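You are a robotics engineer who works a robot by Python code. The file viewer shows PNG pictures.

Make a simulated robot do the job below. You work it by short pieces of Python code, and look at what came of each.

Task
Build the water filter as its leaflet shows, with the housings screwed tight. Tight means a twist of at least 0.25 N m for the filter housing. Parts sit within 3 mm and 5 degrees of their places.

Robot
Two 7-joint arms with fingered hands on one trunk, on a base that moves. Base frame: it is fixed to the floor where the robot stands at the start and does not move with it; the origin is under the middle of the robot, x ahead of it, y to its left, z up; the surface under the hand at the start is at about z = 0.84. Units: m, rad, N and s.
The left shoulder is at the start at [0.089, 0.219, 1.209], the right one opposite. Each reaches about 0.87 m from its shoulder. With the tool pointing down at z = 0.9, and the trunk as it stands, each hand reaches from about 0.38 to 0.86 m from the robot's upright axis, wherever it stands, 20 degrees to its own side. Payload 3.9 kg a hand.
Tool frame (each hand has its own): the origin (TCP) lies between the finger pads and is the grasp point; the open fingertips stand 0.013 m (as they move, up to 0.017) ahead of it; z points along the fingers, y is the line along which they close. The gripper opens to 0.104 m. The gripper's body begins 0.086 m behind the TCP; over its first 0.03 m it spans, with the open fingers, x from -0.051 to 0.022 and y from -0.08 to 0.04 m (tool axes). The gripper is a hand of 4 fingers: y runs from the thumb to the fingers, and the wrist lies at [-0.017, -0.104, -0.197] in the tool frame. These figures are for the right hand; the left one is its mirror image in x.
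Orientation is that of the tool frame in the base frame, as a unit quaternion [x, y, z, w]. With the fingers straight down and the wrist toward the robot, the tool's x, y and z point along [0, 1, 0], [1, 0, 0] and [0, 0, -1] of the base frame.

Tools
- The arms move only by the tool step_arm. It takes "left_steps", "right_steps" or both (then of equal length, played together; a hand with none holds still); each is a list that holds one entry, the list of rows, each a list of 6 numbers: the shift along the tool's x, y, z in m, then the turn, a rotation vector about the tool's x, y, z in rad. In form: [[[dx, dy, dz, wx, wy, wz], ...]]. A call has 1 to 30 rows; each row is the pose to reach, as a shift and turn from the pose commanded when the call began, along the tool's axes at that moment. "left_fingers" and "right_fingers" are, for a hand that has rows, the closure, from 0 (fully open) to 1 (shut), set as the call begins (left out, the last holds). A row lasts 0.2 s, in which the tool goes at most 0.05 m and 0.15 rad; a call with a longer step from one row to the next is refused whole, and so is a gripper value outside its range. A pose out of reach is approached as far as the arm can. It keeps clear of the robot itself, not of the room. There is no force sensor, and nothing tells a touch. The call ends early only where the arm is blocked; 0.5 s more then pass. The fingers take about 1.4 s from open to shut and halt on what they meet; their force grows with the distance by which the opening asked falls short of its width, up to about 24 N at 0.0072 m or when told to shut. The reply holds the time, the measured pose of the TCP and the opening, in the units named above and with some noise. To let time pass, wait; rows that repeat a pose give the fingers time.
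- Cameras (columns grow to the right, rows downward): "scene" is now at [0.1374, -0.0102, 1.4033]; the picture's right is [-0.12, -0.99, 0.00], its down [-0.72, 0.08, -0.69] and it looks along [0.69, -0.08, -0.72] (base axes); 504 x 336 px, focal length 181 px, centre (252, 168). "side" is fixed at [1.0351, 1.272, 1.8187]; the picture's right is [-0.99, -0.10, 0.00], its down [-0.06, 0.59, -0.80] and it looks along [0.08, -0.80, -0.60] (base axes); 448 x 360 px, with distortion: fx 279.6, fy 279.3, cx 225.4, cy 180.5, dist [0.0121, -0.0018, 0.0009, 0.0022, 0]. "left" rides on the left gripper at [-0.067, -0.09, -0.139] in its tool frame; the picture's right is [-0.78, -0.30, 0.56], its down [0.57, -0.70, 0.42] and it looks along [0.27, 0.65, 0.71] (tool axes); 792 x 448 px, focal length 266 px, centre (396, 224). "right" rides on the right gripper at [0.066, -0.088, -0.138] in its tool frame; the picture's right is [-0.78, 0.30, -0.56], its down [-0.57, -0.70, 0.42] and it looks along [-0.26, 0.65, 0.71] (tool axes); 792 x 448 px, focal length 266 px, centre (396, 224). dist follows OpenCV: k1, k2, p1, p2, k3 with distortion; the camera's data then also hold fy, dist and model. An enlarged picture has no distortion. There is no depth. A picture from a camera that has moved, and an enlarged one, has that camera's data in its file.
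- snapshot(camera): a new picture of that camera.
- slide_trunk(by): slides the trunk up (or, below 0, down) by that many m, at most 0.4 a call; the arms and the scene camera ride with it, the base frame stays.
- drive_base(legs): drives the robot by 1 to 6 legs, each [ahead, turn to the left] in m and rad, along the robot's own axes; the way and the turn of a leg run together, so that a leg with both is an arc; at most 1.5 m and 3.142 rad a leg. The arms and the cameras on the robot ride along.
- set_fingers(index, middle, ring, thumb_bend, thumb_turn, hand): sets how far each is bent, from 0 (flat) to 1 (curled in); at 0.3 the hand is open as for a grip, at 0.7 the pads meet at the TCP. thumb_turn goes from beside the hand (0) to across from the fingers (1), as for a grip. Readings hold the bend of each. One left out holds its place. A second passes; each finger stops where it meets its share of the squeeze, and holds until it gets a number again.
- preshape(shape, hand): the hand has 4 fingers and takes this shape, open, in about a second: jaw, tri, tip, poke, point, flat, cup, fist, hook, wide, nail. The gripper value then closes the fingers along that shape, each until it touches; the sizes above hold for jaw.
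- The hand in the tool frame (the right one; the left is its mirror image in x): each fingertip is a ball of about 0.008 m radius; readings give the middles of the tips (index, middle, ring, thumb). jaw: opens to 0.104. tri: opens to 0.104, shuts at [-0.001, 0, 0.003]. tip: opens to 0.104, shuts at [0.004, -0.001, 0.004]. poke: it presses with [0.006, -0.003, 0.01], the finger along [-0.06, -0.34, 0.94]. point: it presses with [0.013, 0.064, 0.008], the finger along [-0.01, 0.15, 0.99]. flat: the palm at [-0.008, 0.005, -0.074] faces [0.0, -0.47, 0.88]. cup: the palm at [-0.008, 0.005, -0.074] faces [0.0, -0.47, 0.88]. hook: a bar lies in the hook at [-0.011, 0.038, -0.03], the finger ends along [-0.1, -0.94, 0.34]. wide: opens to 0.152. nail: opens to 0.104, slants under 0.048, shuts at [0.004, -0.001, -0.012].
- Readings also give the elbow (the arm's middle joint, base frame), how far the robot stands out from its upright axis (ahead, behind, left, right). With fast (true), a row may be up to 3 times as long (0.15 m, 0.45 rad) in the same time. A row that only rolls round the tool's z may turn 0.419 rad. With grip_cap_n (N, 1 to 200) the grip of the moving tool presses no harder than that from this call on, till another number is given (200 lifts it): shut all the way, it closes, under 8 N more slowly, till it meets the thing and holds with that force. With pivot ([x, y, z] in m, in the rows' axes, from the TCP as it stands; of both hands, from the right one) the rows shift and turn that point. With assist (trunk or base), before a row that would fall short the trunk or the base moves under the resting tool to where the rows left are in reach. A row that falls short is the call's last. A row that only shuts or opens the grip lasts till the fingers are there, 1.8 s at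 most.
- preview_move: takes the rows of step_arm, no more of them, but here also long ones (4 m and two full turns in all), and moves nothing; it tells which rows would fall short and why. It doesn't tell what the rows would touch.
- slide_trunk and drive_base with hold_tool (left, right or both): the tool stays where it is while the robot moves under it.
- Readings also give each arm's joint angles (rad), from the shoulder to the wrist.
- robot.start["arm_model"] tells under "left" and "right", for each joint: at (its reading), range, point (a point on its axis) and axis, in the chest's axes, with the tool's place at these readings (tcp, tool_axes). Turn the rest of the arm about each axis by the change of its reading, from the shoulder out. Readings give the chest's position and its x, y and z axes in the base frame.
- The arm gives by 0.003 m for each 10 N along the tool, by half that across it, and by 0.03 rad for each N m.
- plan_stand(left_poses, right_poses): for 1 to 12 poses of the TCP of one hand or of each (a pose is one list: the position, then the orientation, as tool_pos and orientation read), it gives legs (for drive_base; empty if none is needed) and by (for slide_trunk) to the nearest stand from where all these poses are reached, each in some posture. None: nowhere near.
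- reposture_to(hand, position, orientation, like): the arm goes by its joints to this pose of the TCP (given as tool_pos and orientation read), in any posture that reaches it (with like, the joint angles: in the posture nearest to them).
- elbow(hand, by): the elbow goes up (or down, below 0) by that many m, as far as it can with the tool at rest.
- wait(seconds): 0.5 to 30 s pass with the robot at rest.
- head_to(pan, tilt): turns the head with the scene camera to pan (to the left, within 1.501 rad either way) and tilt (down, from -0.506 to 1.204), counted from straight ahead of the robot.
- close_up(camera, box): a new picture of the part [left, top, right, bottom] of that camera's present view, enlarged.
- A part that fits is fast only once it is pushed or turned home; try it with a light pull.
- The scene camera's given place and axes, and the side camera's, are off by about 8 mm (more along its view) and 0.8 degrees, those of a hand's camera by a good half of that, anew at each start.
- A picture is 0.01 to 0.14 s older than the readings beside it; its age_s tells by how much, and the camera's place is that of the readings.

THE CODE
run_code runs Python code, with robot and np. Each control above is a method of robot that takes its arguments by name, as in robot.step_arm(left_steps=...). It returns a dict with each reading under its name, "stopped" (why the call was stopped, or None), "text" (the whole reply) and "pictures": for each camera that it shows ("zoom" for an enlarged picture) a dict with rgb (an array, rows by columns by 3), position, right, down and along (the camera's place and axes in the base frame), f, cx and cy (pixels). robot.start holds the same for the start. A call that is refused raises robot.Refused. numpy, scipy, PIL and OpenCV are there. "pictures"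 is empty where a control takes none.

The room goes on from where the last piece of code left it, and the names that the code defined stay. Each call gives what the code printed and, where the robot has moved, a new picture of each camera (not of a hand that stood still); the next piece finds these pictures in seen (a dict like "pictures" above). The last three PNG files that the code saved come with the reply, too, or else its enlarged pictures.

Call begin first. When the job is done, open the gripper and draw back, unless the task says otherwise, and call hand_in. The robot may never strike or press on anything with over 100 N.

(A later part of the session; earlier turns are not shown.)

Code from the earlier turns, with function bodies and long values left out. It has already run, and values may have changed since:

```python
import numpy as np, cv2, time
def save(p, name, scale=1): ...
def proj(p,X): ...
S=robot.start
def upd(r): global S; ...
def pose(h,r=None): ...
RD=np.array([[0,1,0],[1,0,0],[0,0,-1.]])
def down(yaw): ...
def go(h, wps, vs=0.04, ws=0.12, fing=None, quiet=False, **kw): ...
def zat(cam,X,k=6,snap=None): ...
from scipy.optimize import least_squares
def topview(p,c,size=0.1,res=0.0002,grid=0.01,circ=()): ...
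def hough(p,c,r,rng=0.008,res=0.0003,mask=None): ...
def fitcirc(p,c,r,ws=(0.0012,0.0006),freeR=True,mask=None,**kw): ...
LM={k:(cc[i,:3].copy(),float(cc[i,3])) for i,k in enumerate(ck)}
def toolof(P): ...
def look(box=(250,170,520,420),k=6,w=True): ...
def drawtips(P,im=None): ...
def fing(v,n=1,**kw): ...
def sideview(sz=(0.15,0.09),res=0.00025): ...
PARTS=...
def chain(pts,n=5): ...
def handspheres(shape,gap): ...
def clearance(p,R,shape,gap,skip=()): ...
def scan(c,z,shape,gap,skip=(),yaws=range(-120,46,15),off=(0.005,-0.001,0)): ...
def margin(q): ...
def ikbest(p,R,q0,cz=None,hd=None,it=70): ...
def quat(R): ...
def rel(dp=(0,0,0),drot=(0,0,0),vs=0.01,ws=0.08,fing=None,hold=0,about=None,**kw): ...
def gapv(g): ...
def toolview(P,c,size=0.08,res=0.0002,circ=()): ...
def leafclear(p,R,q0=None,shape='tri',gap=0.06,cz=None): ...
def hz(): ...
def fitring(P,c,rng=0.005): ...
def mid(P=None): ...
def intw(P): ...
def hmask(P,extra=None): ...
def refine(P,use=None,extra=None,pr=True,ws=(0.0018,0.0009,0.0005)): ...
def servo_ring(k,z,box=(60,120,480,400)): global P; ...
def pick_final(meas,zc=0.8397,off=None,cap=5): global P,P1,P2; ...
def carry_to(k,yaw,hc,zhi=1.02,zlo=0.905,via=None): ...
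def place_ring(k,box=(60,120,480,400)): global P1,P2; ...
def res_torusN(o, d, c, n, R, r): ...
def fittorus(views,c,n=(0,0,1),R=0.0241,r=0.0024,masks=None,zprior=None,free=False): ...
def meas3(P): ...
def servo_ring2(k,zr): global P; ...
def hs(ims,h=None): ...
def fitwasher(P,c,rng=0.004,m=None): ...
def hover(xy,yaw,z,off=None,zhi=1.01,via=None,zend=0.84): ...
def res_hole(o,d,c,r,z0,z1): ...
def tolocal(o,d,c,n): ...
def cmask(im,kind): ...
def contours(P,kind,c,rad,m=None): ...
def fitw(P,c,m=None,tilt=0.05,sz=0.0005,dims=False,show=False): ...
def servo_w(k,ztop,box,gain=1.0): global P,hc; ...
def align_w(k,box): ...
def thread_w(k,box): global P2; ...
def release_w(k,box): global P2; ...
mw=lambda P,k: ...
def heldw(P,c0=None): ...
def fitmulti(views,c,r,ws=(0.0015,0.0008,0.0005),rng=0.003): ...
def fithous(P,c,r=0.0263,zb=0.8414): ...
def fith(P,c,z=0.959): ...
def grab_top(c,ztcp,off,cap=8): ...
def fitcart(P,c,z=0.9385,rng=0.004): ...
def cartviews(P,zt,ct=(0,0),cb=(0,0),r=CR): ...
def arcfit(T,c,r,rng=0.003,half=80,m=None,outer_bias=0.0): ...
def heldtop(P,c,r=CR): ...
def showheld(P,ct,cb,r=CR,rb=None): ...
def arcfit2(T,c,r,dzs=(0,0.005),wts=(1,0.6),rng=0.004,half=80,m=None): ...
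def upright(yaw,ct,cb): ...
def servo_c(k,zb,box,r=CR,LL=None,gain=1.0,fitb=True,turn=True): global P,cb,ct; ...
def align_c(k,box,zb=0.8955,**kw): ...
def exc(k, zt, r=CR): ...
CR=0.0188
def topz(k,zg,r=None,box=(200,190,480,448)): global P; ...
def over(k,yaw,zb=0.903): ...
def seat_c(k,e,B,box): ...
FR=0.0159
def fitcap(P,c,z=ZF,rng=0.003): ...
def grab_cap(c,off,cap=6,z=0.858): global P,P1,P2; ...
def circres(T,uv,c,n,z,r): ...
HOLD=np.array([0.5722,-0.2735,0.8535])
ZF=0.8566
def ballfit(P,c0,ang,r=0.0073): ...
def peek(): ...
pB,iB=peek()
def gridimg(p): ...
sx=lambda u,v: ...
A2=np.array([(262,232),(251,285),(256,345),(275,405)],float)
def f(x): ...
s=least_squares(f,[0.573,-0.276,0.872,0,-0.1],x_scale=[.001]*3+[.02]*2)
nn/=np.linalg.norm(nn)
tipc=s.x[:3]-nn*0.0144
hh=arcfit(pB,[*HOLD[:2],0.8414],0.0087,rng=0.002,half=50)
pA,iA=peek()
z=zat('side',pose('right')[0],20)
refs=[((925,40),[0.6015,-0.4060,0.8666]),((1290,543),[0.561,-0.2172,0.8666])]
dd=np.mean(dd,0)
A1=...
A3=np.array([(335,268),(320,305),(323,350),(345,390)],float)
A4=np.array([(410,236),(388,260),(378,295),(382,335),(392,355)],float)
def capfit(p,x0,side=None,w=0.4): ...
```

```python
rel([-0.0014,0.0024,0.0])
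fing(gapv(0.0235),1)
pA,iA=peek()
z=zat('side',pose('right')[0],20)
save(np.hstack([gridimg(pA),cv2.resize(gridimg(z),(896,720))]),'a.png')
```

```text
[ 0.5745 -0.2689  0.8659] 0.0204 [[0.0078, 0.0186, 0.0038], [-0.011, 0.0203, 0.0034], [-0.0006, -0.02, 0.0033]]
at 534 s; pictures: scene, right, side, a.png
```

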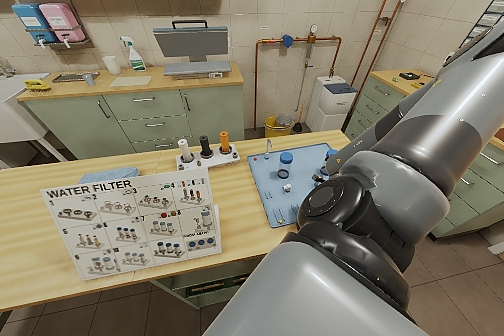

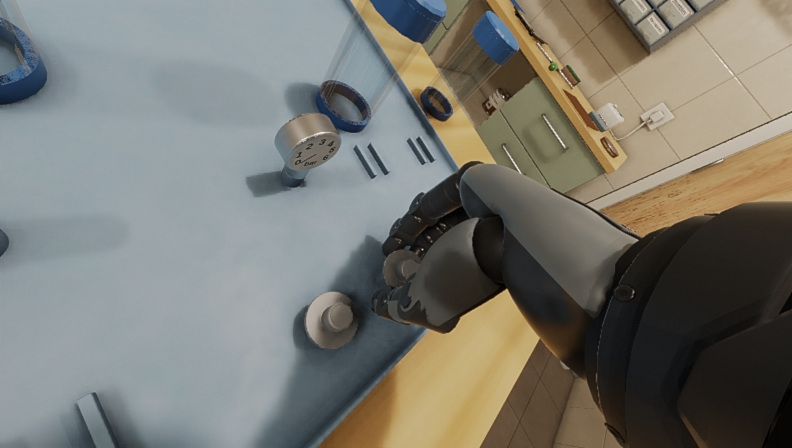

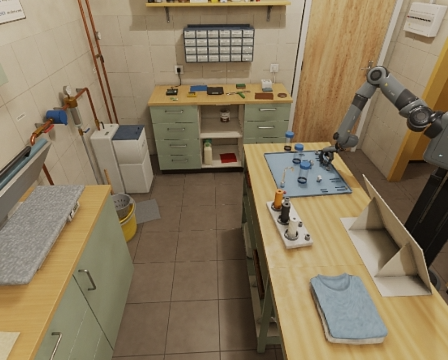

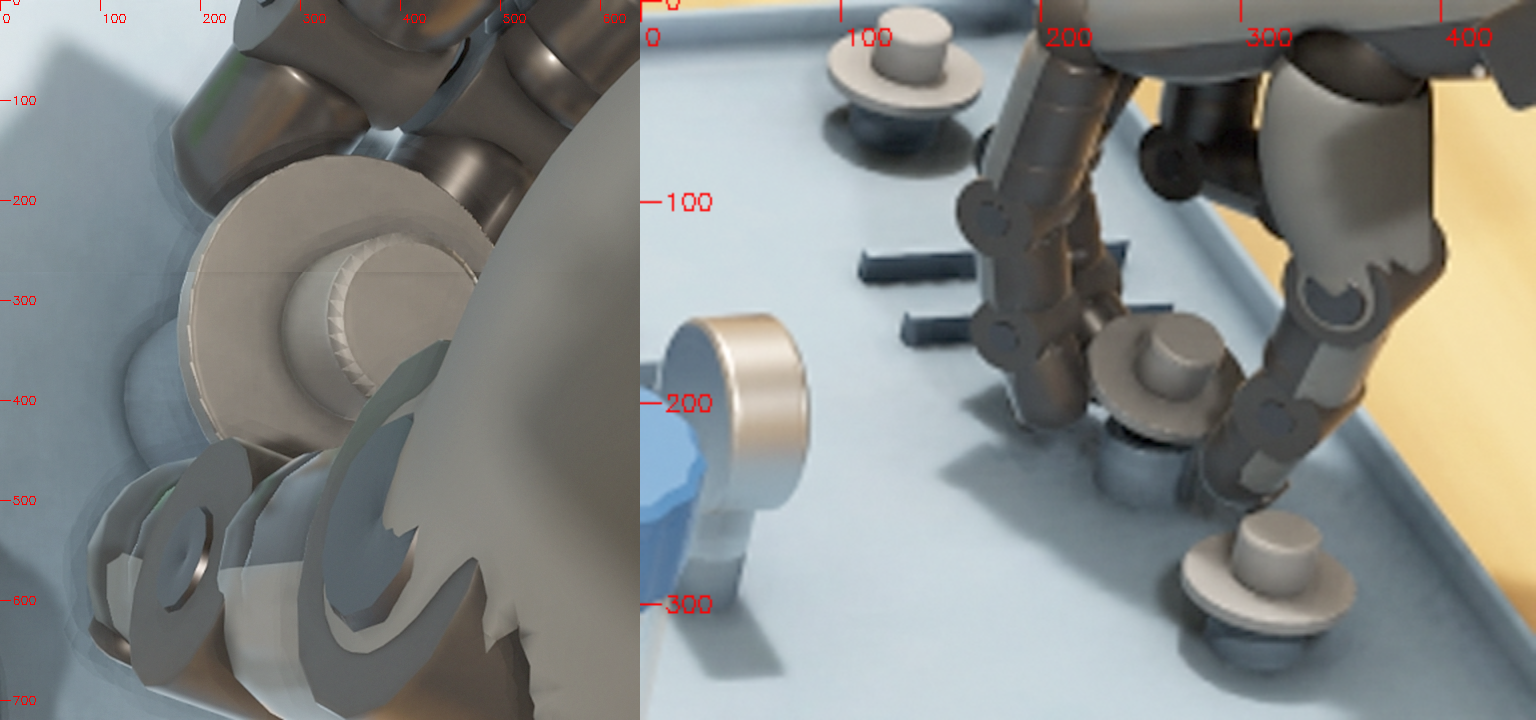

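```python
refs=[((914,27),[0.6015,-0.4060,0.8666]),((1280,530),[0.561,-0.2172,0.8666])]
dd=[sx(*uv)-proj(z,X)[0] for uv,X in refs]; dd=np.mean(dd,0)
A1=np.array([(494,243),(470,205),(430,176),(385,158),(340,155),(295,163),(255,184),(222,220),(200,268),(191,320),(197,380),(222,436)],float)
A3=np.array([(300,275),(283,312),(284,355),(305,395),(345,420)],float)
A4=np.array([(372,240),(343,262),(329,300),(332,345),(352,385)],float)
for FR in (0.0159,0.0156):
    capfit(pA,[0.573,-0.276,0.872,0,0.1],sx(1187,340)); capfit(pA,[0.573,-0.276,0.872,0,0.1],sx(1187,340),0.01)
FR=0.0159
print(arcfit(pA,[*HOLD[:2],0.8414],0.0087,rng=0.002,half=50))
save(topview(pA,[*HOLD[:2],0.8414],0.04,0.0001,circ=(0.0087,0.006)),'a.png')
```

```text
[ 0.5722 -0.2724  0.8667 -0.108   0.2892] tip [ 0.5737 -0.2764  0.8529] [-0.   0.3  0.1  0.  -0.1 -0.   0.  -0.1 -0.3 -0.3 -0.3 -0.3  0.4  0.4  0.4  0.4  0.5  0.2  0.2 -0.1 -0.1  0.2  0.1  0.1]
[ 0.5722 -0.2725  0.8666 -0.1121  0.2907] tip [ 0.5737 -0.2765  0.8529] [-0.   0.3  0.1  0.  -0.1 -0.   0.  -0.1 -0.3 -0.3 -0.3 -0.4  0.4  0.3  0.4  0.4  0.5  0.2  0.2 -0.1 -0.1  0.2  0.   0. ]
[ 0.5723 -0.2721  0.8671 -0.127   0.2996] tip [ 0.5741 -0.2762  0.8534] [ 0.1  0.4  0.1  0.1 -0.1 -0.   0.1 -0.  -0.2 -0.2 -0.1 -0.1  0.2  0.2  0.3  0.5  0.6  0.1  0.1 -0.2 -0.2  0.1  0.2  0. ]
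[ 0.572  -0.2704  0.8691 -0.1168  0.2893] tip [ 0.5736 -0.2743  0.8554] [-0.1  0.3  0.1  0.  -0.1 -0.   0.  -0.1 -0.2 -0.3 -0.2 -0.3  0.3  0.3  0.3  0.3  0.4  0.1  0.2 -0.1 -0.1  0.1  0.  -0. ]
(array([ 0.5726, -0.2724,  0.8414]), 0.09749522469138953, 44)
at 534 s; pictures: a.png
```

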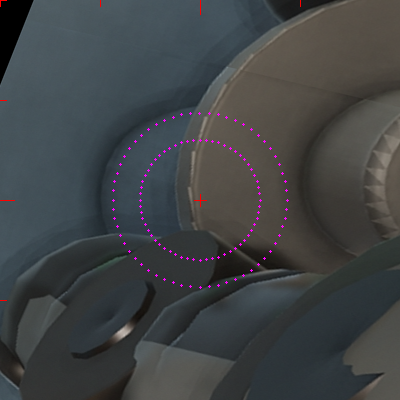

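```python
rel([0,0,0.0012]); rel([-0.001,0.0036,0],vs=0.0012)
pB,iB=peek()
rel([0,0,-0.003],vs=0.001)
pA,iA=peek()
save(np.vstack([iB,iA]),'a.png')
```

```text
[ 0.5742 -0.265   0.8678] 0.0204 [[0.0078, 0.0186, 0.0038], [-0.011, 0.0203, 0.0034], [-0.0006, -0.02, 0.0033]]
[ 0.5738 -0.2644  0.8649] 0.021 [[0.0078, 0.0186, 0.0038], [-0.011, 0.0203, 0.0034], [-0.0006, -0.02, 0.0033]]
at 538 s; pictures: scene, right, side, a.png
```

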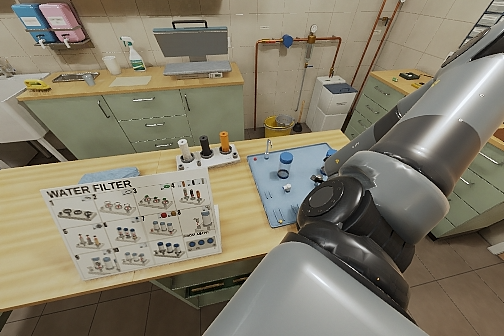

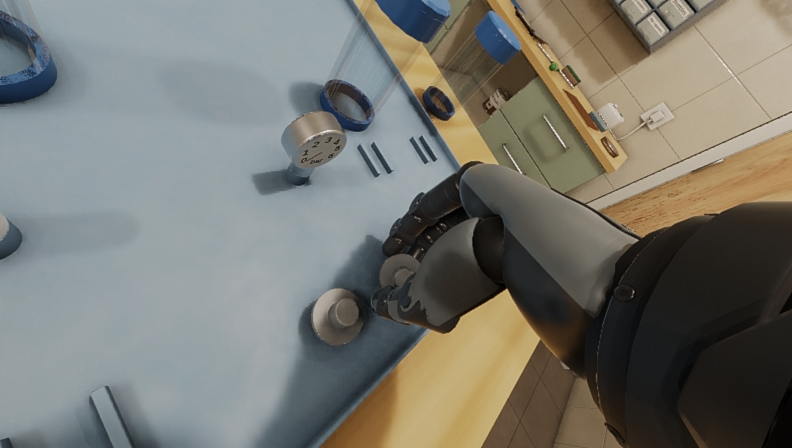

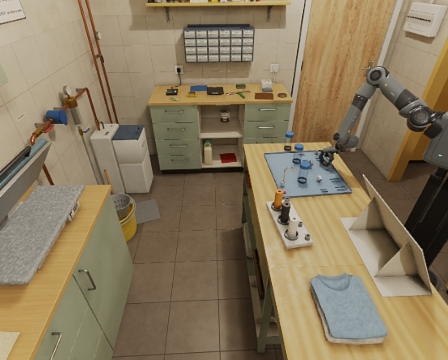

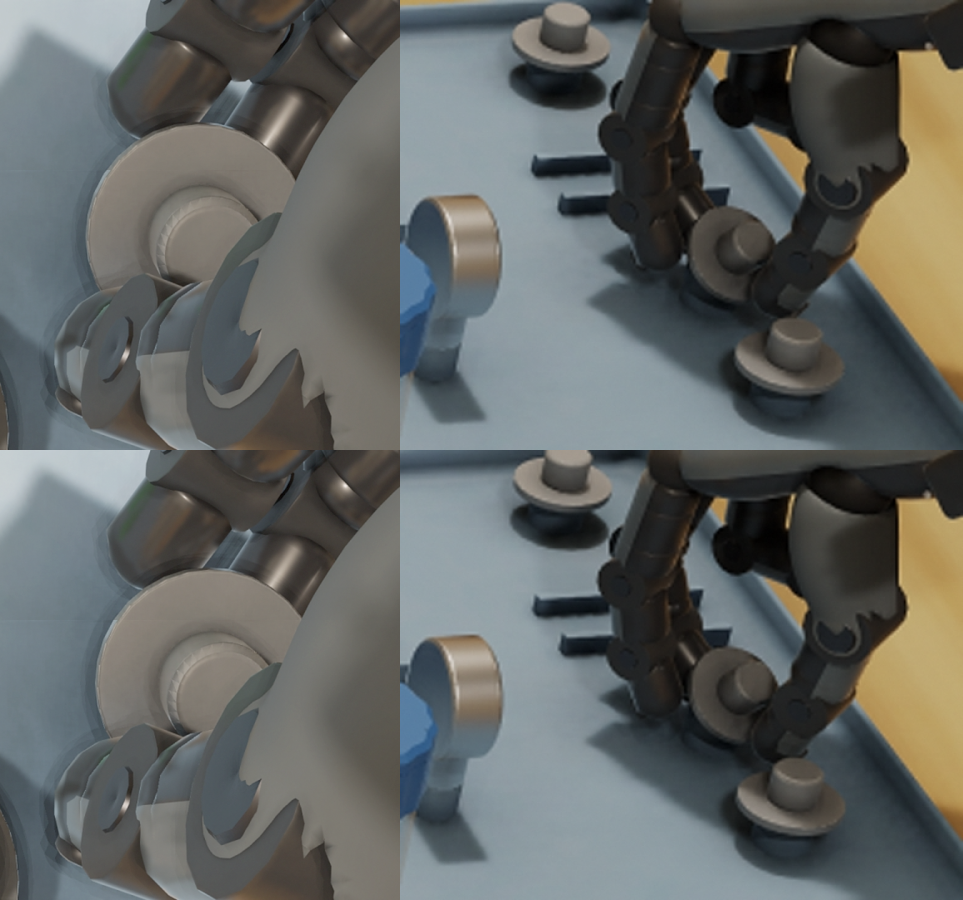

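```python
z=zat('side',pose('right')[0],20)
save(np.hstack([gridimg(pA),cv2.resize(gridimg(z),(896,720))]),'a.png')
```

```text
at 538 s; pictures: a.png
```

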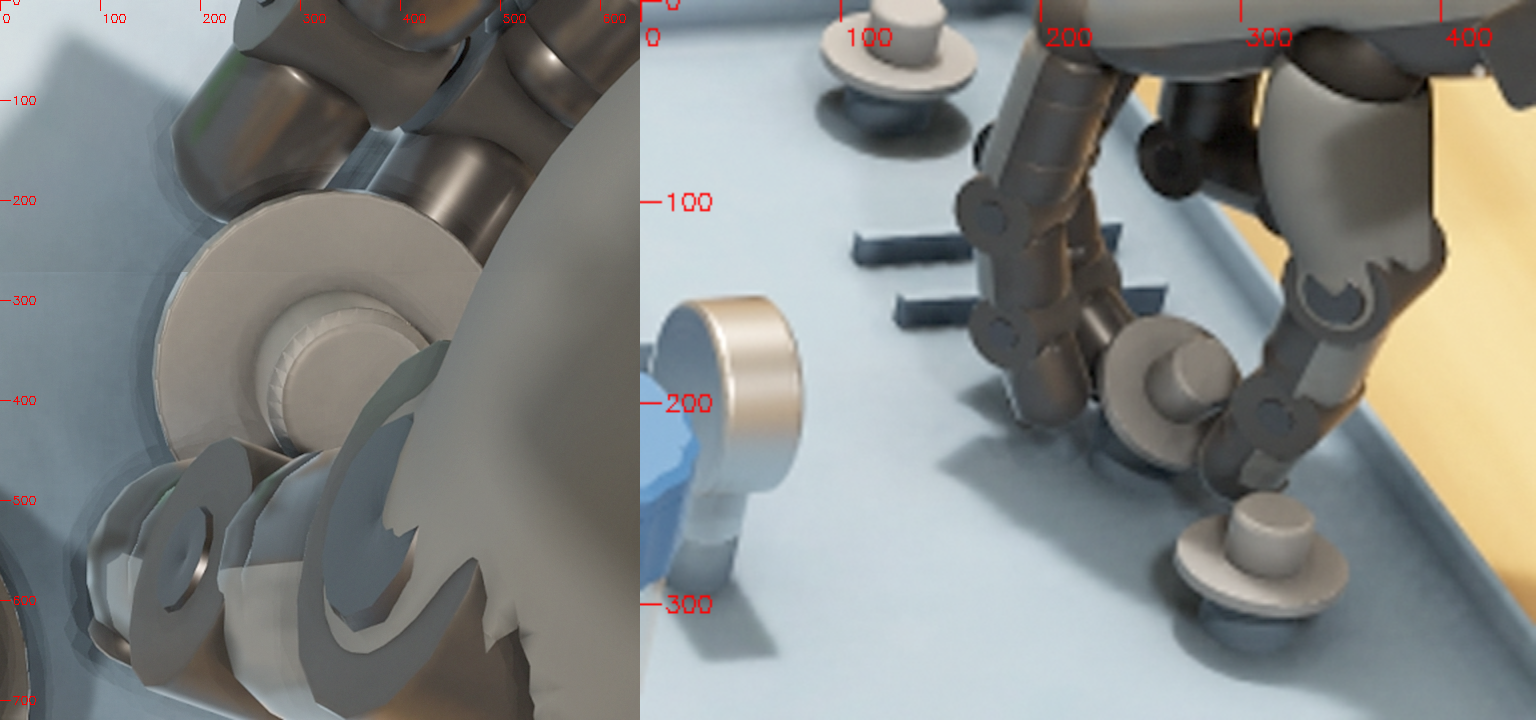

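```python
refs=[((1274,511),[0.561,-0.2172,0.8666])]
dd=[sx(*uv)-proj(z,X)[0] for uv,X in refs]; dd=np.mean(dd,0)
A1=np.array([(480,265),(440,225),(395,201),(345,192),(295,194),(250,210),(210,241),(180,285),(162,335),(158,385),(165,430),(177,458)],float)
A3=np.array([(380,298),(335,290),(295,303),(268,335),(257,380),(262,420)],float)
A4=np.array([(400,322),(360,307),(320,314),(288,340),(271,380),(275,425)],float)
for FR in (0.0159,0.0157):
    x,nn=capfit(pA,[0.573,-0.266,0.865,-0.2,0.5],sx(1205,364)); capfit(pA,[0.573,-0.266,0.865,-0.2,0.5],sx(1205,364),0.01)
FR=0.0159
t,R=toolof(pA); TIPD=np.array([0.0003,-0.0017,0.0027])
print('tips',[t+R@(q+TIPD) for q in pA['tips'][[0,1,3]]])
dn=np.array([nn[0],nn[1],0]); dn/=np.linalg.norm(dn); low=dn*nn[2]-np.array([0,0,np.hypot(*nn[:2])]); print('tilt',np.degrees(np.arccos(nn[2])),'low edge',x[:3]+low*FR,'knob top',x[:3]+nn*0.01)
save(np.zeros((8,8,3)),'a.png')
```

```text
[ 0.5692 -0.2662  0.8629 -0.2947  0.6534] tip [ 0.5726 -0.2738  0.8512] [-0.2 -0.2 -0.2 -0.2  0.1  0.2  0.1 -0.1 -0.2 -0.3 -0.2 -0.3  0.5  0.2  0.1 -0.   0.1  0.7 -0.5 -0.3 -0.2 -0.   0.2  0.4  0.5  0.9]
[ 0.5696 -0.268   0.8606 -0.3529  0.6998] tip [ 0.5736 -0.2759  0.8493] [-0.  -0.1 -0.1 -0.2  0.1  0.2  0.2 -0.1 -0.2 -0.2 -0.1 -0.1  0.5  0.1  0.  -0.2  0.   0.8 -0.   0.   0.  -0.  -0.   0.1 -0.   0.1]
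[ 0.5693 -0.2659  0.8632 -0.3122  0.6548] tip [ 0.5729 -0.2735  0.8515] [-0.  -0.1 -0.1 -0.2  0.1  0.2  0.2 -0.1 -0.1 -0.2 -0.1 -0.2  0.4  0.  -0.  -0.2 -0.   0.6 -0.5 -0.4 -0.2 -0.1  0.1  0.3  0.6  0.8]
[ 0.5694 -0.2663  0.8626 -0.3573  0.6987] tip [ 0.5735 -0.2743  0.8513] [-0.  -0.1 -0.1 -0.1  0.1  0.3  0.2 -0.1 -0.2 -0.2 -0.1 -0.1  0.4  0.  -0.  -0.2 -0.1  0.7 -0.1 -0.   0.  -0.  -0.1  0.   0.   0. ]
tips [array([ 0.5912, -0.2712,  0.8583]), array([ 0.5787, -0.2853,  0.8587]), array([ 0.5587, -0.2487,  0.8589])]
tilt 35.95949163246517 low edge [ 0.5637 -0.2543  0.8538] knob top [ 0.5668 -0.2606  0.8712]
at 538 s; pictures: a.png
```

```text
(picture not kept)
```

```python
fing(gapv(0.031),1); rel([0,0,0.0115],vs=0.004); fing(gapv(0.046),1)
pA=look((340,230,440,330),7); t,R=toolof(pA); print(t,[t+R@(q+TIPD) for q in pA['tips'][[0,1,3]]])
z=zat('side',pose('right')[0],16)
save(hs([gridimg(pA),z['rgb']],500),'a.png')
```

```text
[ 0.5739 -0.2647  0.8761] [array([ 0.6001, -0.278 ,  0.8692]), array([ 0.5861, -0.2928,  0.8689]), array([ 0.5515, -0.24  ,  0.8705])]
at 541 s; pictures: scene, right, side, a.png
```

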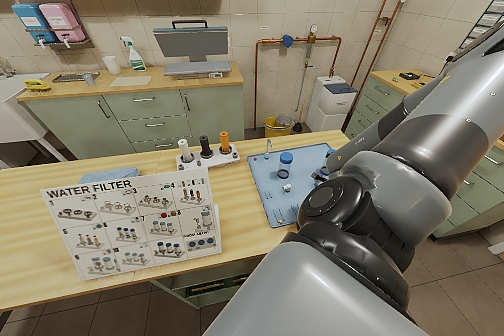

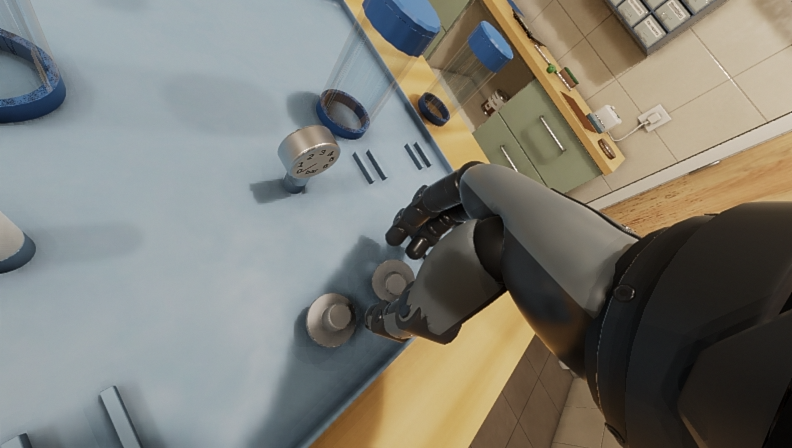

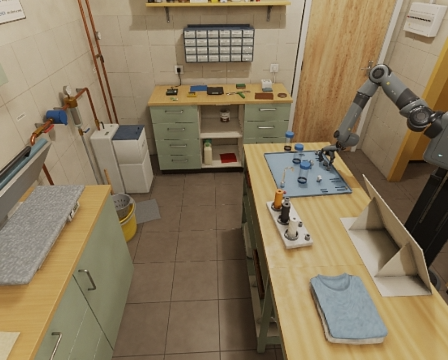

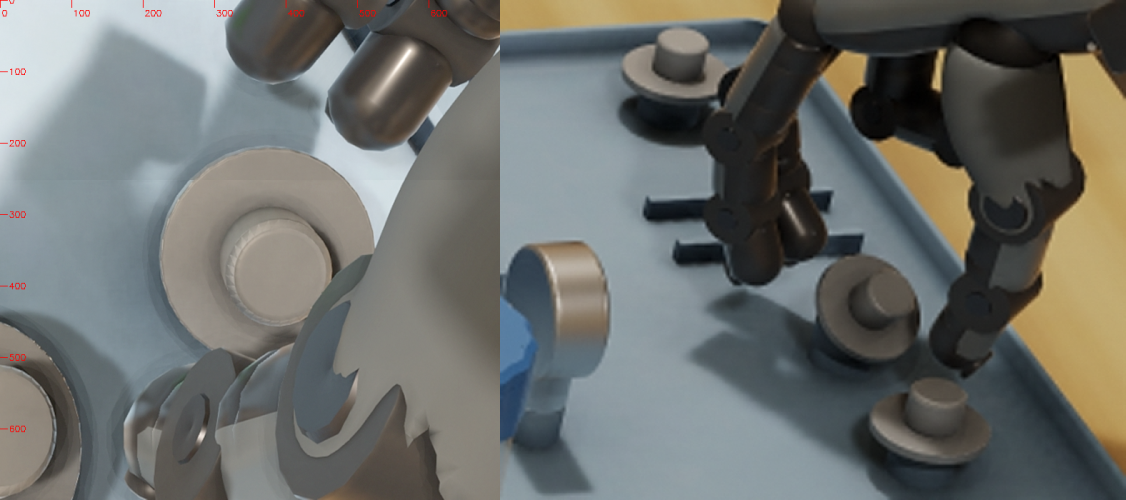

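```python
H0=np.array([0.5726,-0.2727,0]); u=np.array([-0.44,0.9,0])
def thumb_to(d,zz,vs=0.002):
    t,R=hz(); th=t+R@(np.array(S['right_fingertips'][3])+TIPD); rel(H0+u*d+[0,0,zz]-th,vs=vs)
ims=[]
for d,zz in ((0.0305,0.869),(0.025,0.8695),(0.021,0.872)):
    thumb_to(d,zz); pA=look((350,230,430,320),7); z=zat('side',pose('right')[0],24); t,R=toolof(pA); print(t+R@(pA['tips'][3]+TIPD))
    ims.append(np.vstack([cv2.resize(gridimg(pA),(400,450)),cv2.resize(z['rgb'],(400,320))]))
save(hs(ims),'a.png')
```

```text
[ 0.5597 -0.2454  0.8699]
[ 0.5601 -0.2511  0.8688]
[ 0.5646 -0.2527  0.8724]
at 547 s; pictures: scene, right, side, a.png
```

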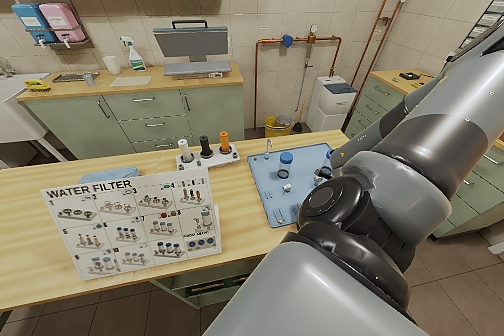

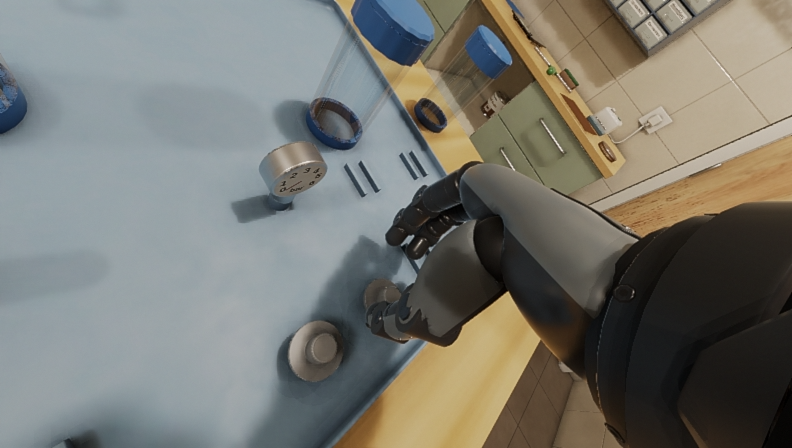

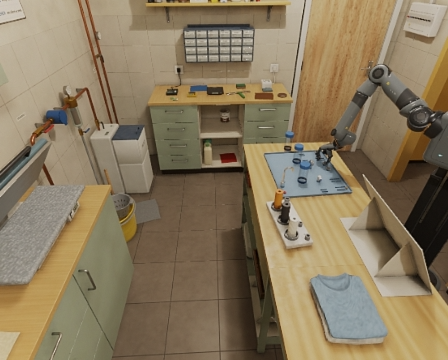

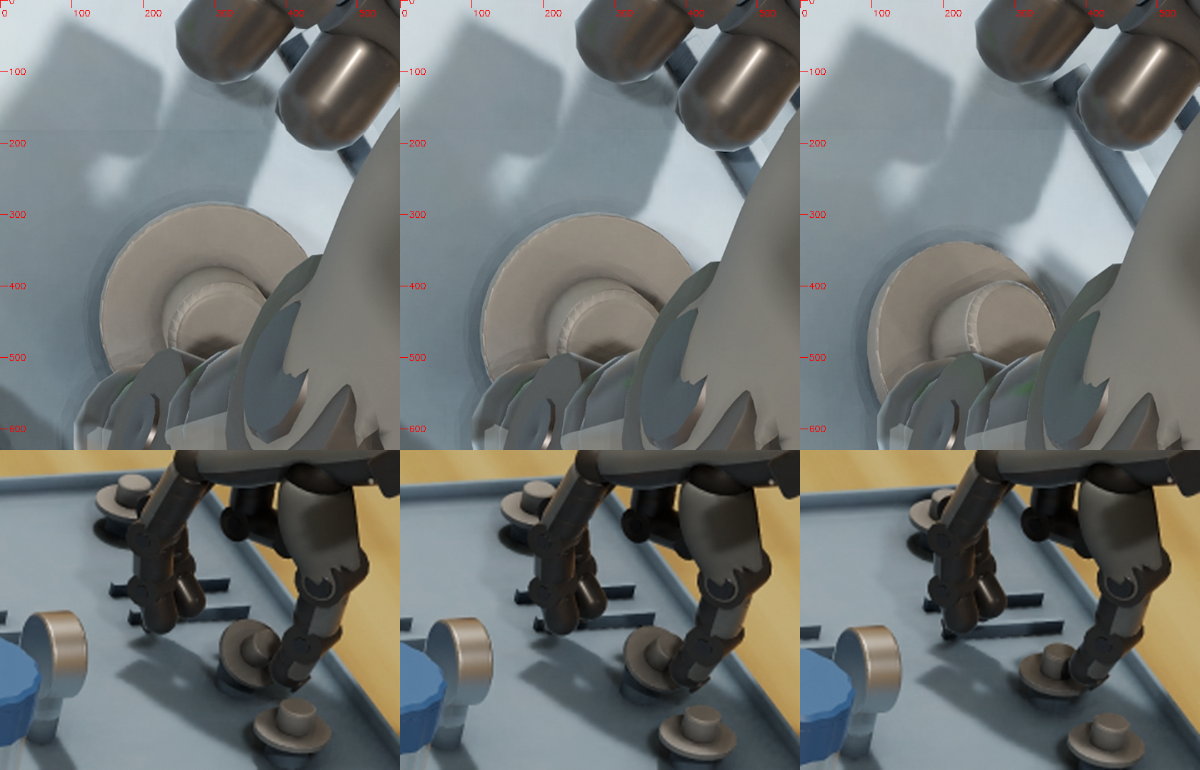

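```python
rel([0,0,0.04],vs=0.01)
upd(robot.preshape(shape='nail',hand='right')); fing(gapv(0.035),1,grip_cap_n=5)
CP={'c1':np.array([0.561,-0.2172]),'c2':np.array([0.5726,-0.273]),'c3':np.array([0.6015,-0.406])}
for k in CP: PARTS[k]=[*CP[k],0.007,0.867]; PARTS[k+'f']=[*CP[k],0.016,0.857]
for k in CP: print(k,end=' '); scan(CP[k],0.8516-0.0025,'nail',0.035,skip=(k,k+'f')+tuple(q for q in PARTS if q.startswith('rim')),yaws=range(-105,-14,10))
P=look((290,210,450,380)); f=fitcap(P,CP['c2'],ZF); print(f)
save(topview(P,f[0],0.05,0.000125,circ=(FR,0.007)),'a.png')
```

```text
c1 -105:0c2f -95:-4c2 -85:-7c2 -75:-3c2 -65:1c2f -55:6c2 -45:5c2 -35:5c2 -25:5c2 -15:6c2
c2 -105:0c1f -95:-3c1 -85:-6c1 -75:-3c1 -65:0c1f -55:4c1f -45:11c1f -35:18c1f -25:25c1f -15:31c1f
c3 -105:17h2 -95:23h2 -85:34h2 -75:50h2 -65:67c2f -55:71c2f -45:77c2f -35:84c2f -25:92c2f -15:100h1
(array([ 0.5732, -0.2726,  0.8566]), 102)
at 552 s; pictures: scene, right, side, a.png
```

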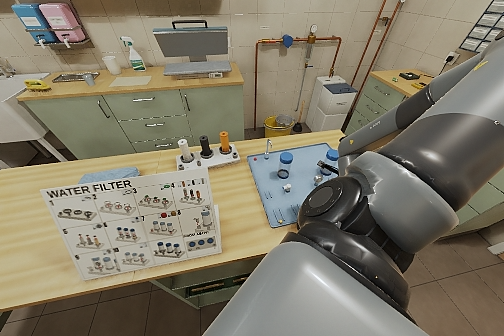

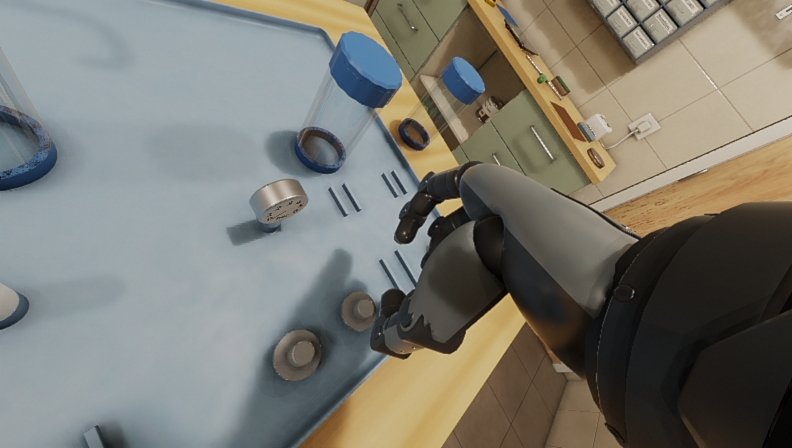

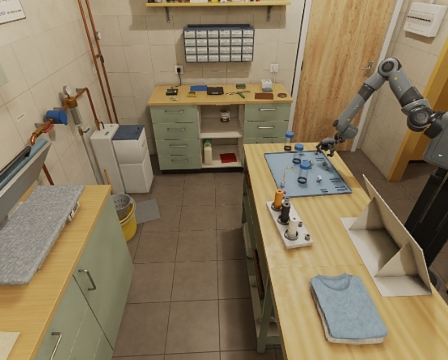

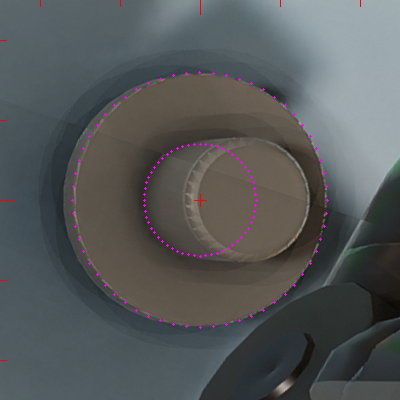

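```python
NOFF=np.array([0.0043,-0.0022,0])
def nail_to(c,z,meas,off=NOFF,zs=(0.875,0.862)):
    global P
    for zz in zs:
        t,R=toolof(P); d=np.array([c[0],c[1],zz])-R@off-t; rel(d,vs=0.008)
        P=look((330,210,450,340)); c=meas(P,c)
    t,R=toolof(P); d=np.array([c[0],c[1],z])-R@off-t; print('d',d*1000); rel([d[0]*0.8,d[1]*0.8,d[2]],vs=0.004)
    for i in range(3):
        P=look((330,210,450,340)); c=meas(P,c); t,R=toolof(P); d=np.array([c[0],c[1],z])-R@off-t; print('d',d*1000)
        if np.abs(d[:2]).max()<0.001 and abs(d[2])<0.0007 or i==2: break
        rel(d*0.7)
    return c
mcap=lambda P,c: fitcap(P,c,ZF)[0]
c=nail_to(f[0],0.852,mcap); Pq=P
fing(1.0,3,grip_cap_n=4); print(S['right_finger_gap'],S['right_fingertips'][0],S['right_fingertips'][3])
P1=look((330,210,450,340)); print(toolof(P1)[0],fitcap(P1,c,ZF))
z=zat('side',pose('right')[0],20)
save(hs([Pq['rgb'],P1['rgb'],z['rgb']],480),'a.png')
```

```text
d [-0.1924  0.7046 -9.5399]
d [ 0.9907  0.0757 -1.2693]
d [ 0.0064 -0.5299 -0.5097]
0.0266 [0.0093, 0.0205, -0.0121] [0.0011, -0.0222, -0.0141]
[ 0.5709 -0.2769  0.8528] (array([ 0.5722, -0.2726,  0.8566]), 62)
at 560 s; pictures: scene, right, side, a.png
```

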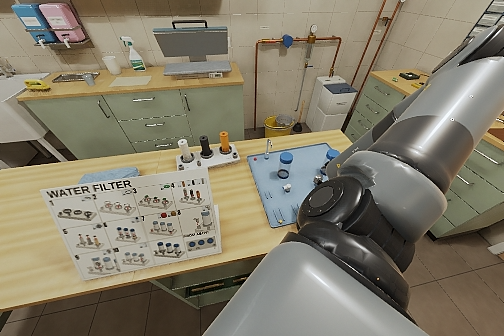

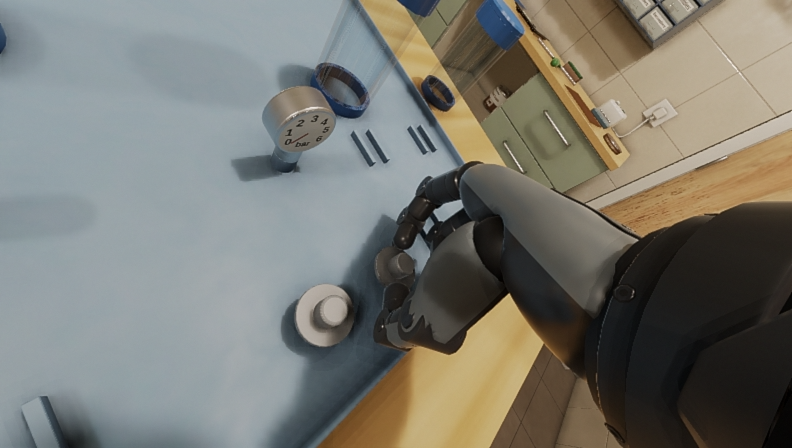

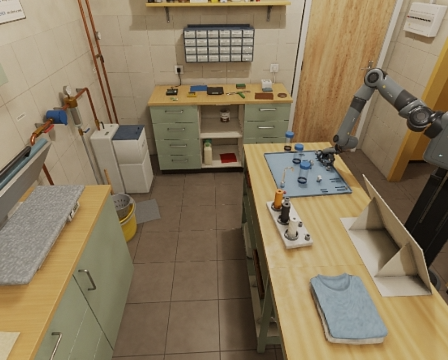

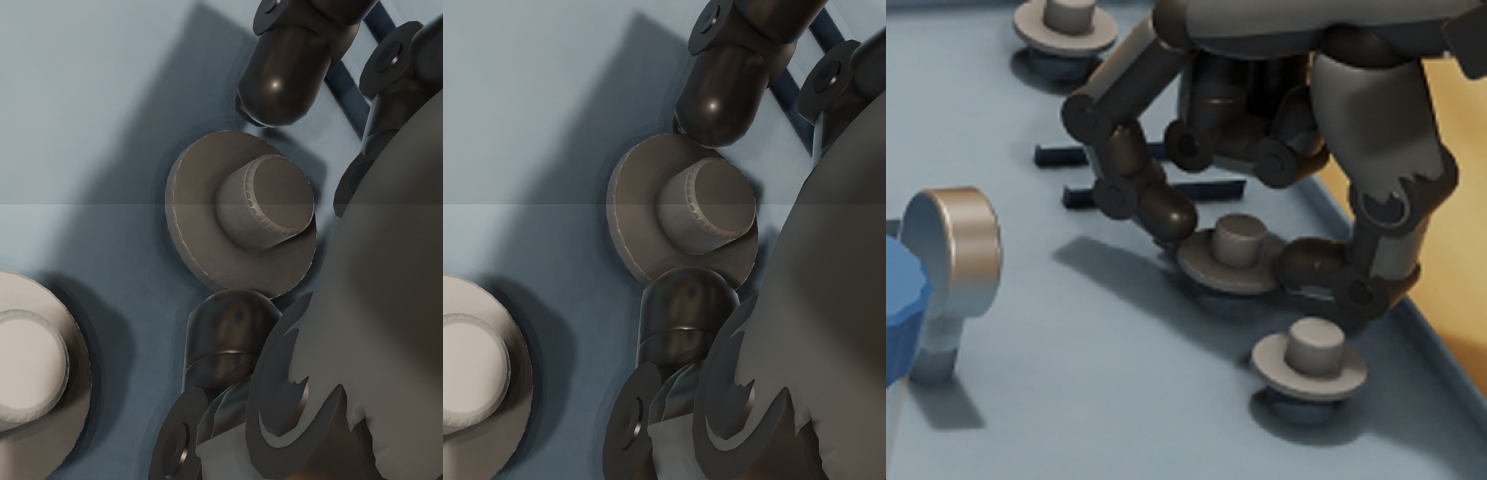

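```python
def heldcap(P,c0):
    T=intw(P); m=hmask(P); c1=hough(T,c0,FR,0.002)[0]; f=fitcirc(T,c1,FR,mask=m,ws=(0.0007,0.0004),freeR=False,n=120)
    k1=hough(T,f[0]+[0,0,0.0095],0.0068,0.002,res=0.00015)[0]; g=fitcirc(T,k1,0.0068,ws=(0.0005,0.0003),freeR=False,n=48)
    return f[0],((g[0]-f[0])/0.0095)[:2] if g else np.zeros(2),len(f[2]),len(g[2]) if g else 0
c0=np.array([-0.0025,0.0043,ZF-toolof(P1)[0][2]]); h1_=heldcap(P1,c0); print(h1_)
rel([0,0,0.006],vs=0.002); P2=look((330,210,450,340)); print(heldcap(P2,c0),S['right_finger_gap'])
rel([0,0,0.012],vs=0.003); upd(robot.wait(seconds=2)); P3=look((330,210,450,340)); h=heldcap(P3,c0); print(h,S['right_finger_gap'])
z=zat('side',pose('right')[0],20)
save(hs([topview(intw(P3),h[0],0.05,0.000125,circ=(FR,)),topview(intw(P3),h[0]+np.r_[h[1],1]*0.0095,0.05,0.000125,circ=(0.0068,)),z['rgb']],400),'a.png')
```

```text
(array([-0.0023,  0.0039,  0.0038]), array([ 0.1278, -0.0674]), 60, 43)
(array([-0.0032,  0.0048,  0.0038]), array([ 0.0702, -0.0326]), 67, 46) 0.0263
(array([-0.0033,  0.0047,  0.0038]), array([ 0.0799, -0.0228]), 66, 45) 0.0263
at 565 s; pictures: scene, right, side, a.png
```

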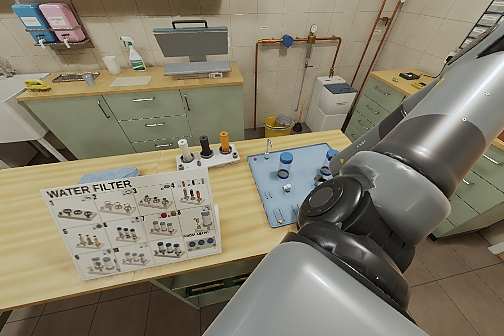

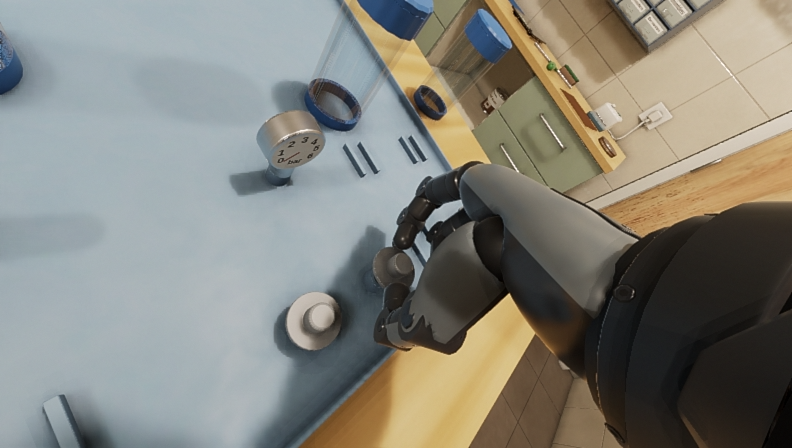

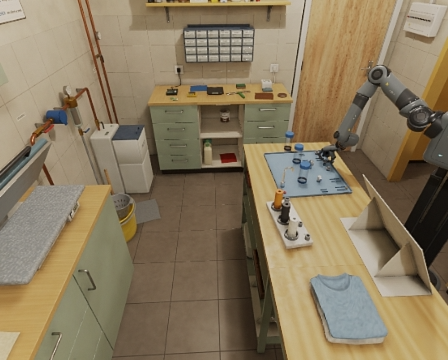

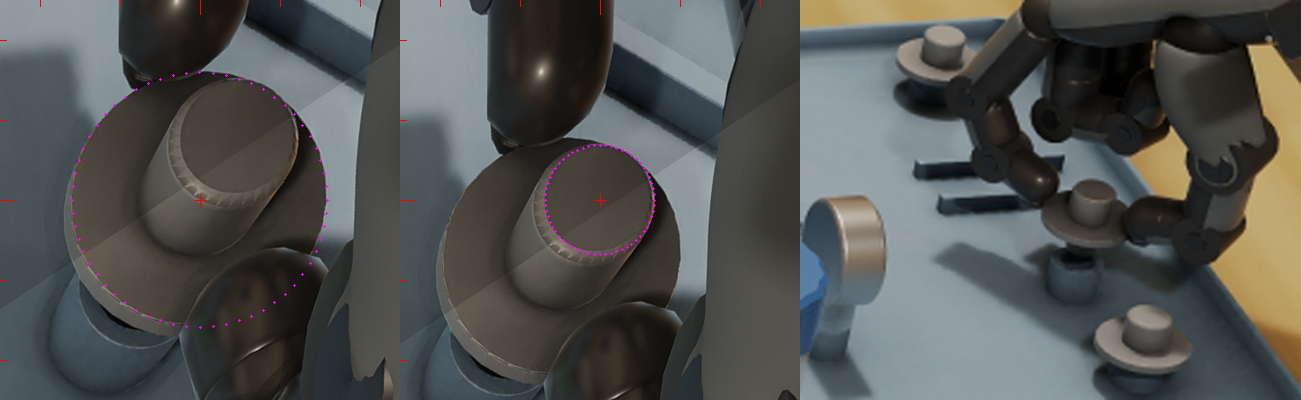

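```python
KB=heldcap(Pq,np.array([-0.002,0.0043,ZF-toolof(Pq)[0][2]]))[1]; print('upright reference',KB)
ZC=0.9677
def capstate(P):
    global c0
    c0,tl,n1,n2=heldcap(P,c0); n=np.r_[tl-KB,1]; n/=np.linalg.norm(n); t,R=toolof(P)
    return t+R@RD@c0,R@RD@n,(n1,n2)
def cart_extra():
    return np.vstack([exc(k,0.97) for k in ('s1','s2','s3')]+[np.array([[*(RD@c0),0.018]])])
def servo_k(C,ztip,box,turn=False,gain=1.0):
    global P
    P=refine(look(box,5),extra=cart_extra(),pr=False); F,n,q=capstate(P); tip=F-n*0.0144; e=tip-np.array([*C[:2],0])
    print('held',c0,q,'tilt',np.degrees(n[:2]).round(1),'tip err mm',(e[:2]*1000).round(2),'tip z %.4f flange bottom %.4f inl %.2f'%(tip[2],F[2]-0.003,P.get('inl',0)))
    if ztip is not None: rel([-e[0]*gain,-e[1]*gain,ztip-tip[2]],drot=np.degrees(np.cross(n,[0,0,1]))*(0.6 if turn else 0),about=tip,vs=0.005)
    return e,F,n
def cap_over(k,yaw,box,via=None):
    global P
    carry_to(k,yaw,RD@c0,zhi=1.03,zlo=1.012,via=via)
    P=refine(look(box,5),extra=cart_extra()); C=fitcart(P,LM[k][0],z=ZC,rng=0.002); print('cartridge top',C,C[0]-LM[k][0]); C=C[0]
    im0=topview(P,C,0.06,0.00015,circ=(CR,0.0073))
    F,n,q=capstate(P); tip=F-n*0.0144; rel([*(C-tip)[:2],ZC+0.010-tip[2]],drot=np.degrees(np.cross(n,[0,0,1]))*0.6,about=tip,vs=0.008)
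    servo_k(C,ZC+0.003,box); e,F,n=servo_k(C,None,box)
    for i in range(4):
        if np.linalg.norm(e[:2])<0.0007: break
        rel([-e[0]*0.7,-e[1]*0.7,0]); e,F,n=servo_k(C,None,box)
    save(hs([im0,topview(P,F,0.06,0.00015,circ=(FR,))]),'a.png'); return C,e,F,n
rel([0,0,0.12],vs=0.025)
go('right',[((0.68,-0.14,1.02),down(-40)),((0.78,0.1,1.03),down(-5))],vs=0.03,ws=0.1,quiet=True)
BX=(180,190,480,448)
C,e,F,n=cap_over('s1',12,BX)
```

```text
upright reference [ 0.0916 -0.0877]
right at [ 0.5753 -0.2687  0.9696] err mm [-204.7 -368.7  -60.4] deg [  0.17   0.16 -41.46] gap 0.0252 t 567.3
elbow [0.553 0.034 1.229] leaf 0.156 q [1.119, 0.838, -0.806, 0.827, -2.354, 1.147, -2.335]
elbow [0.554 0.034 1.229] leaf 0.156 q [1.121, 0.84, -0.806, 0.833, -2.354, 1.15, -2.332]
refine [-0.8 -0.  -0.1] [ 0.02  0.02 -0.03] [('s1', 66), ('s2', 41), ('s3', 30), ('in', 48), ('gp', 48), ('out', 21)] inl 0.97
cartridge top (array([0.8326, 0.3658, 0.9677]), np.float64(18.89), 50) [ 0.0003 -0.0003  0.0897]
held [-0.0047  0.0052  0.0038] (71, 41) tilt [0.3 3.4] tip err mm [-0.84 -0.74] tip z 0.9782 flange bottom 0.9896 inl 0.96
held [-0.0046  0.0051  0.0038] (67, 45) tilt [-0.3  3.3] tip err mm [ 0.87 -0.02] tip z 0.9707 flange bottom 0.9821 inl 0.98
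held [-0.0045  0.0051  0.0038] (67, 46) tilt [-0.7  3.2] tip err mm [0.44 0.34] tip z 0.9706 flange bottom 0.9820 inl 0.97
at 578 s; pictures: scene, right, side, a.png
```

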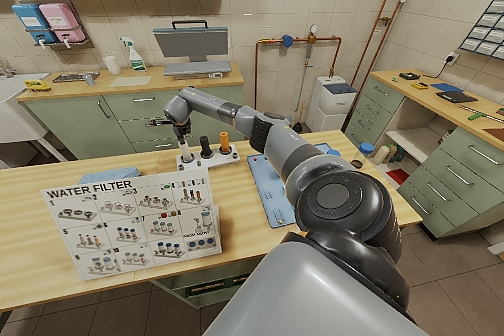

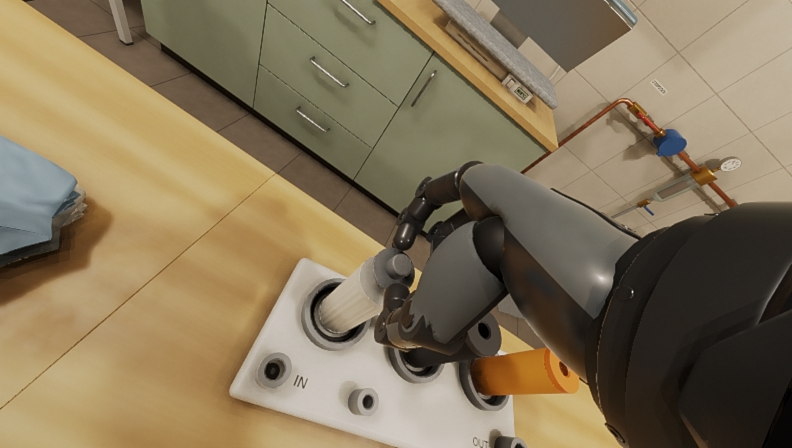

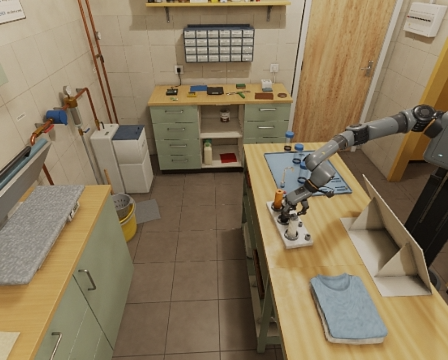

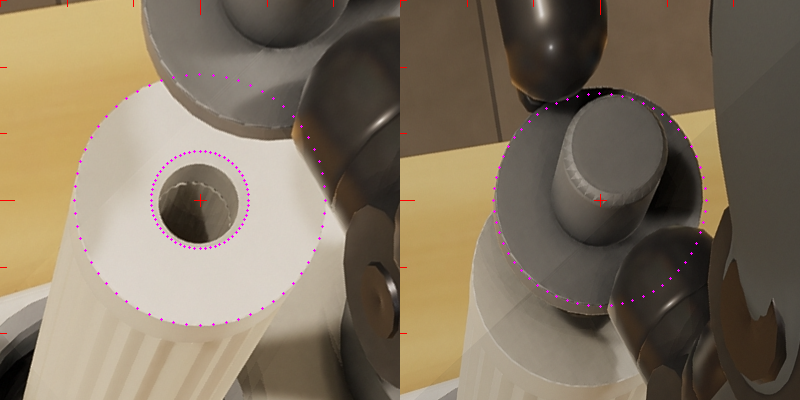

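```python
_go=go
def go(h,wps,*a,**kw):
    r=_go(h,wps,*a,**kw); w=wps if isinstance(wps,tuple) else wps[-1]
    if np.linalg.norm(pose(h)[0]-np.array(w[0]))>0.009: print(r['text'][:600]); raise RuntimeError('fell short')
    return r
def insert_k(C,e,F,n,box):
    ims=[]; ztip=(F-n*0.0144)[2]
    for z in (ZC-0.002,ZC-0.006,ZC-0.009):
        rel([-e[0]*0.5,-e[1]*0.5,z-ztip],vs=0.002); e,F,n=servo_k(C,None,box); ztip=(F-n*0.0144)[2]
        ims.append(topview(P,F,0.06,0.0002,circ=(FR,)))
        if ztip-z>0.002 or np.hypot(*n[:2])>0.16: print('stuck?'); save(hs(ims),'a.png'); return False
    zc=ztip
    for dz in (-0.002,-0.0015,-0.0012):
        rel([0,0,dz],vs=0.002); zc+=dz; e,F,n=servo_k(C,None,box); ztip=(F-n*0.0144)[2]; print('   cmd %.4f'%zc,S['right_finger_gap'])
        if ztip-zc>0.0017: break
    ims.append(topview(P,F,0.06,0.0002,circ=(FR,))); save(hs(ims),'a.png'); return True
insert_k(C,e,F,n,BX)
```

```text
held [-0.0042  0.0046  0.0038] (63, 48) tilt [2.3 4.9] tip err mm [-0.23 -0.32] tip z 0.9648 flange bottom 0.9761 inl 0.97
held [-0.0041  0.0056  0.0038] (53, 37) tilt [6.  6.7] tip err mm [-1.48  0.26] tip z 0.9629 flange bottom 0.9742 inl 0.97
held [-0.0025  0.0051  0.0038] (56, 40) tilt [-0.   0.8] tip err mm [2.7  1.78] tip z 0.9584 flange bottom 0.9698 inl 0.98
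held [-0.003   0.0051  0.0038] (51, 41) tilt [3.7 1.3] tip err mm [0.96 1.73] tip z 0.9582 flange bottom 0.9695 inl 0.98
   cmd 0.9564 0.0261
at 583 s; pictures: scene, right, side, a.png
```

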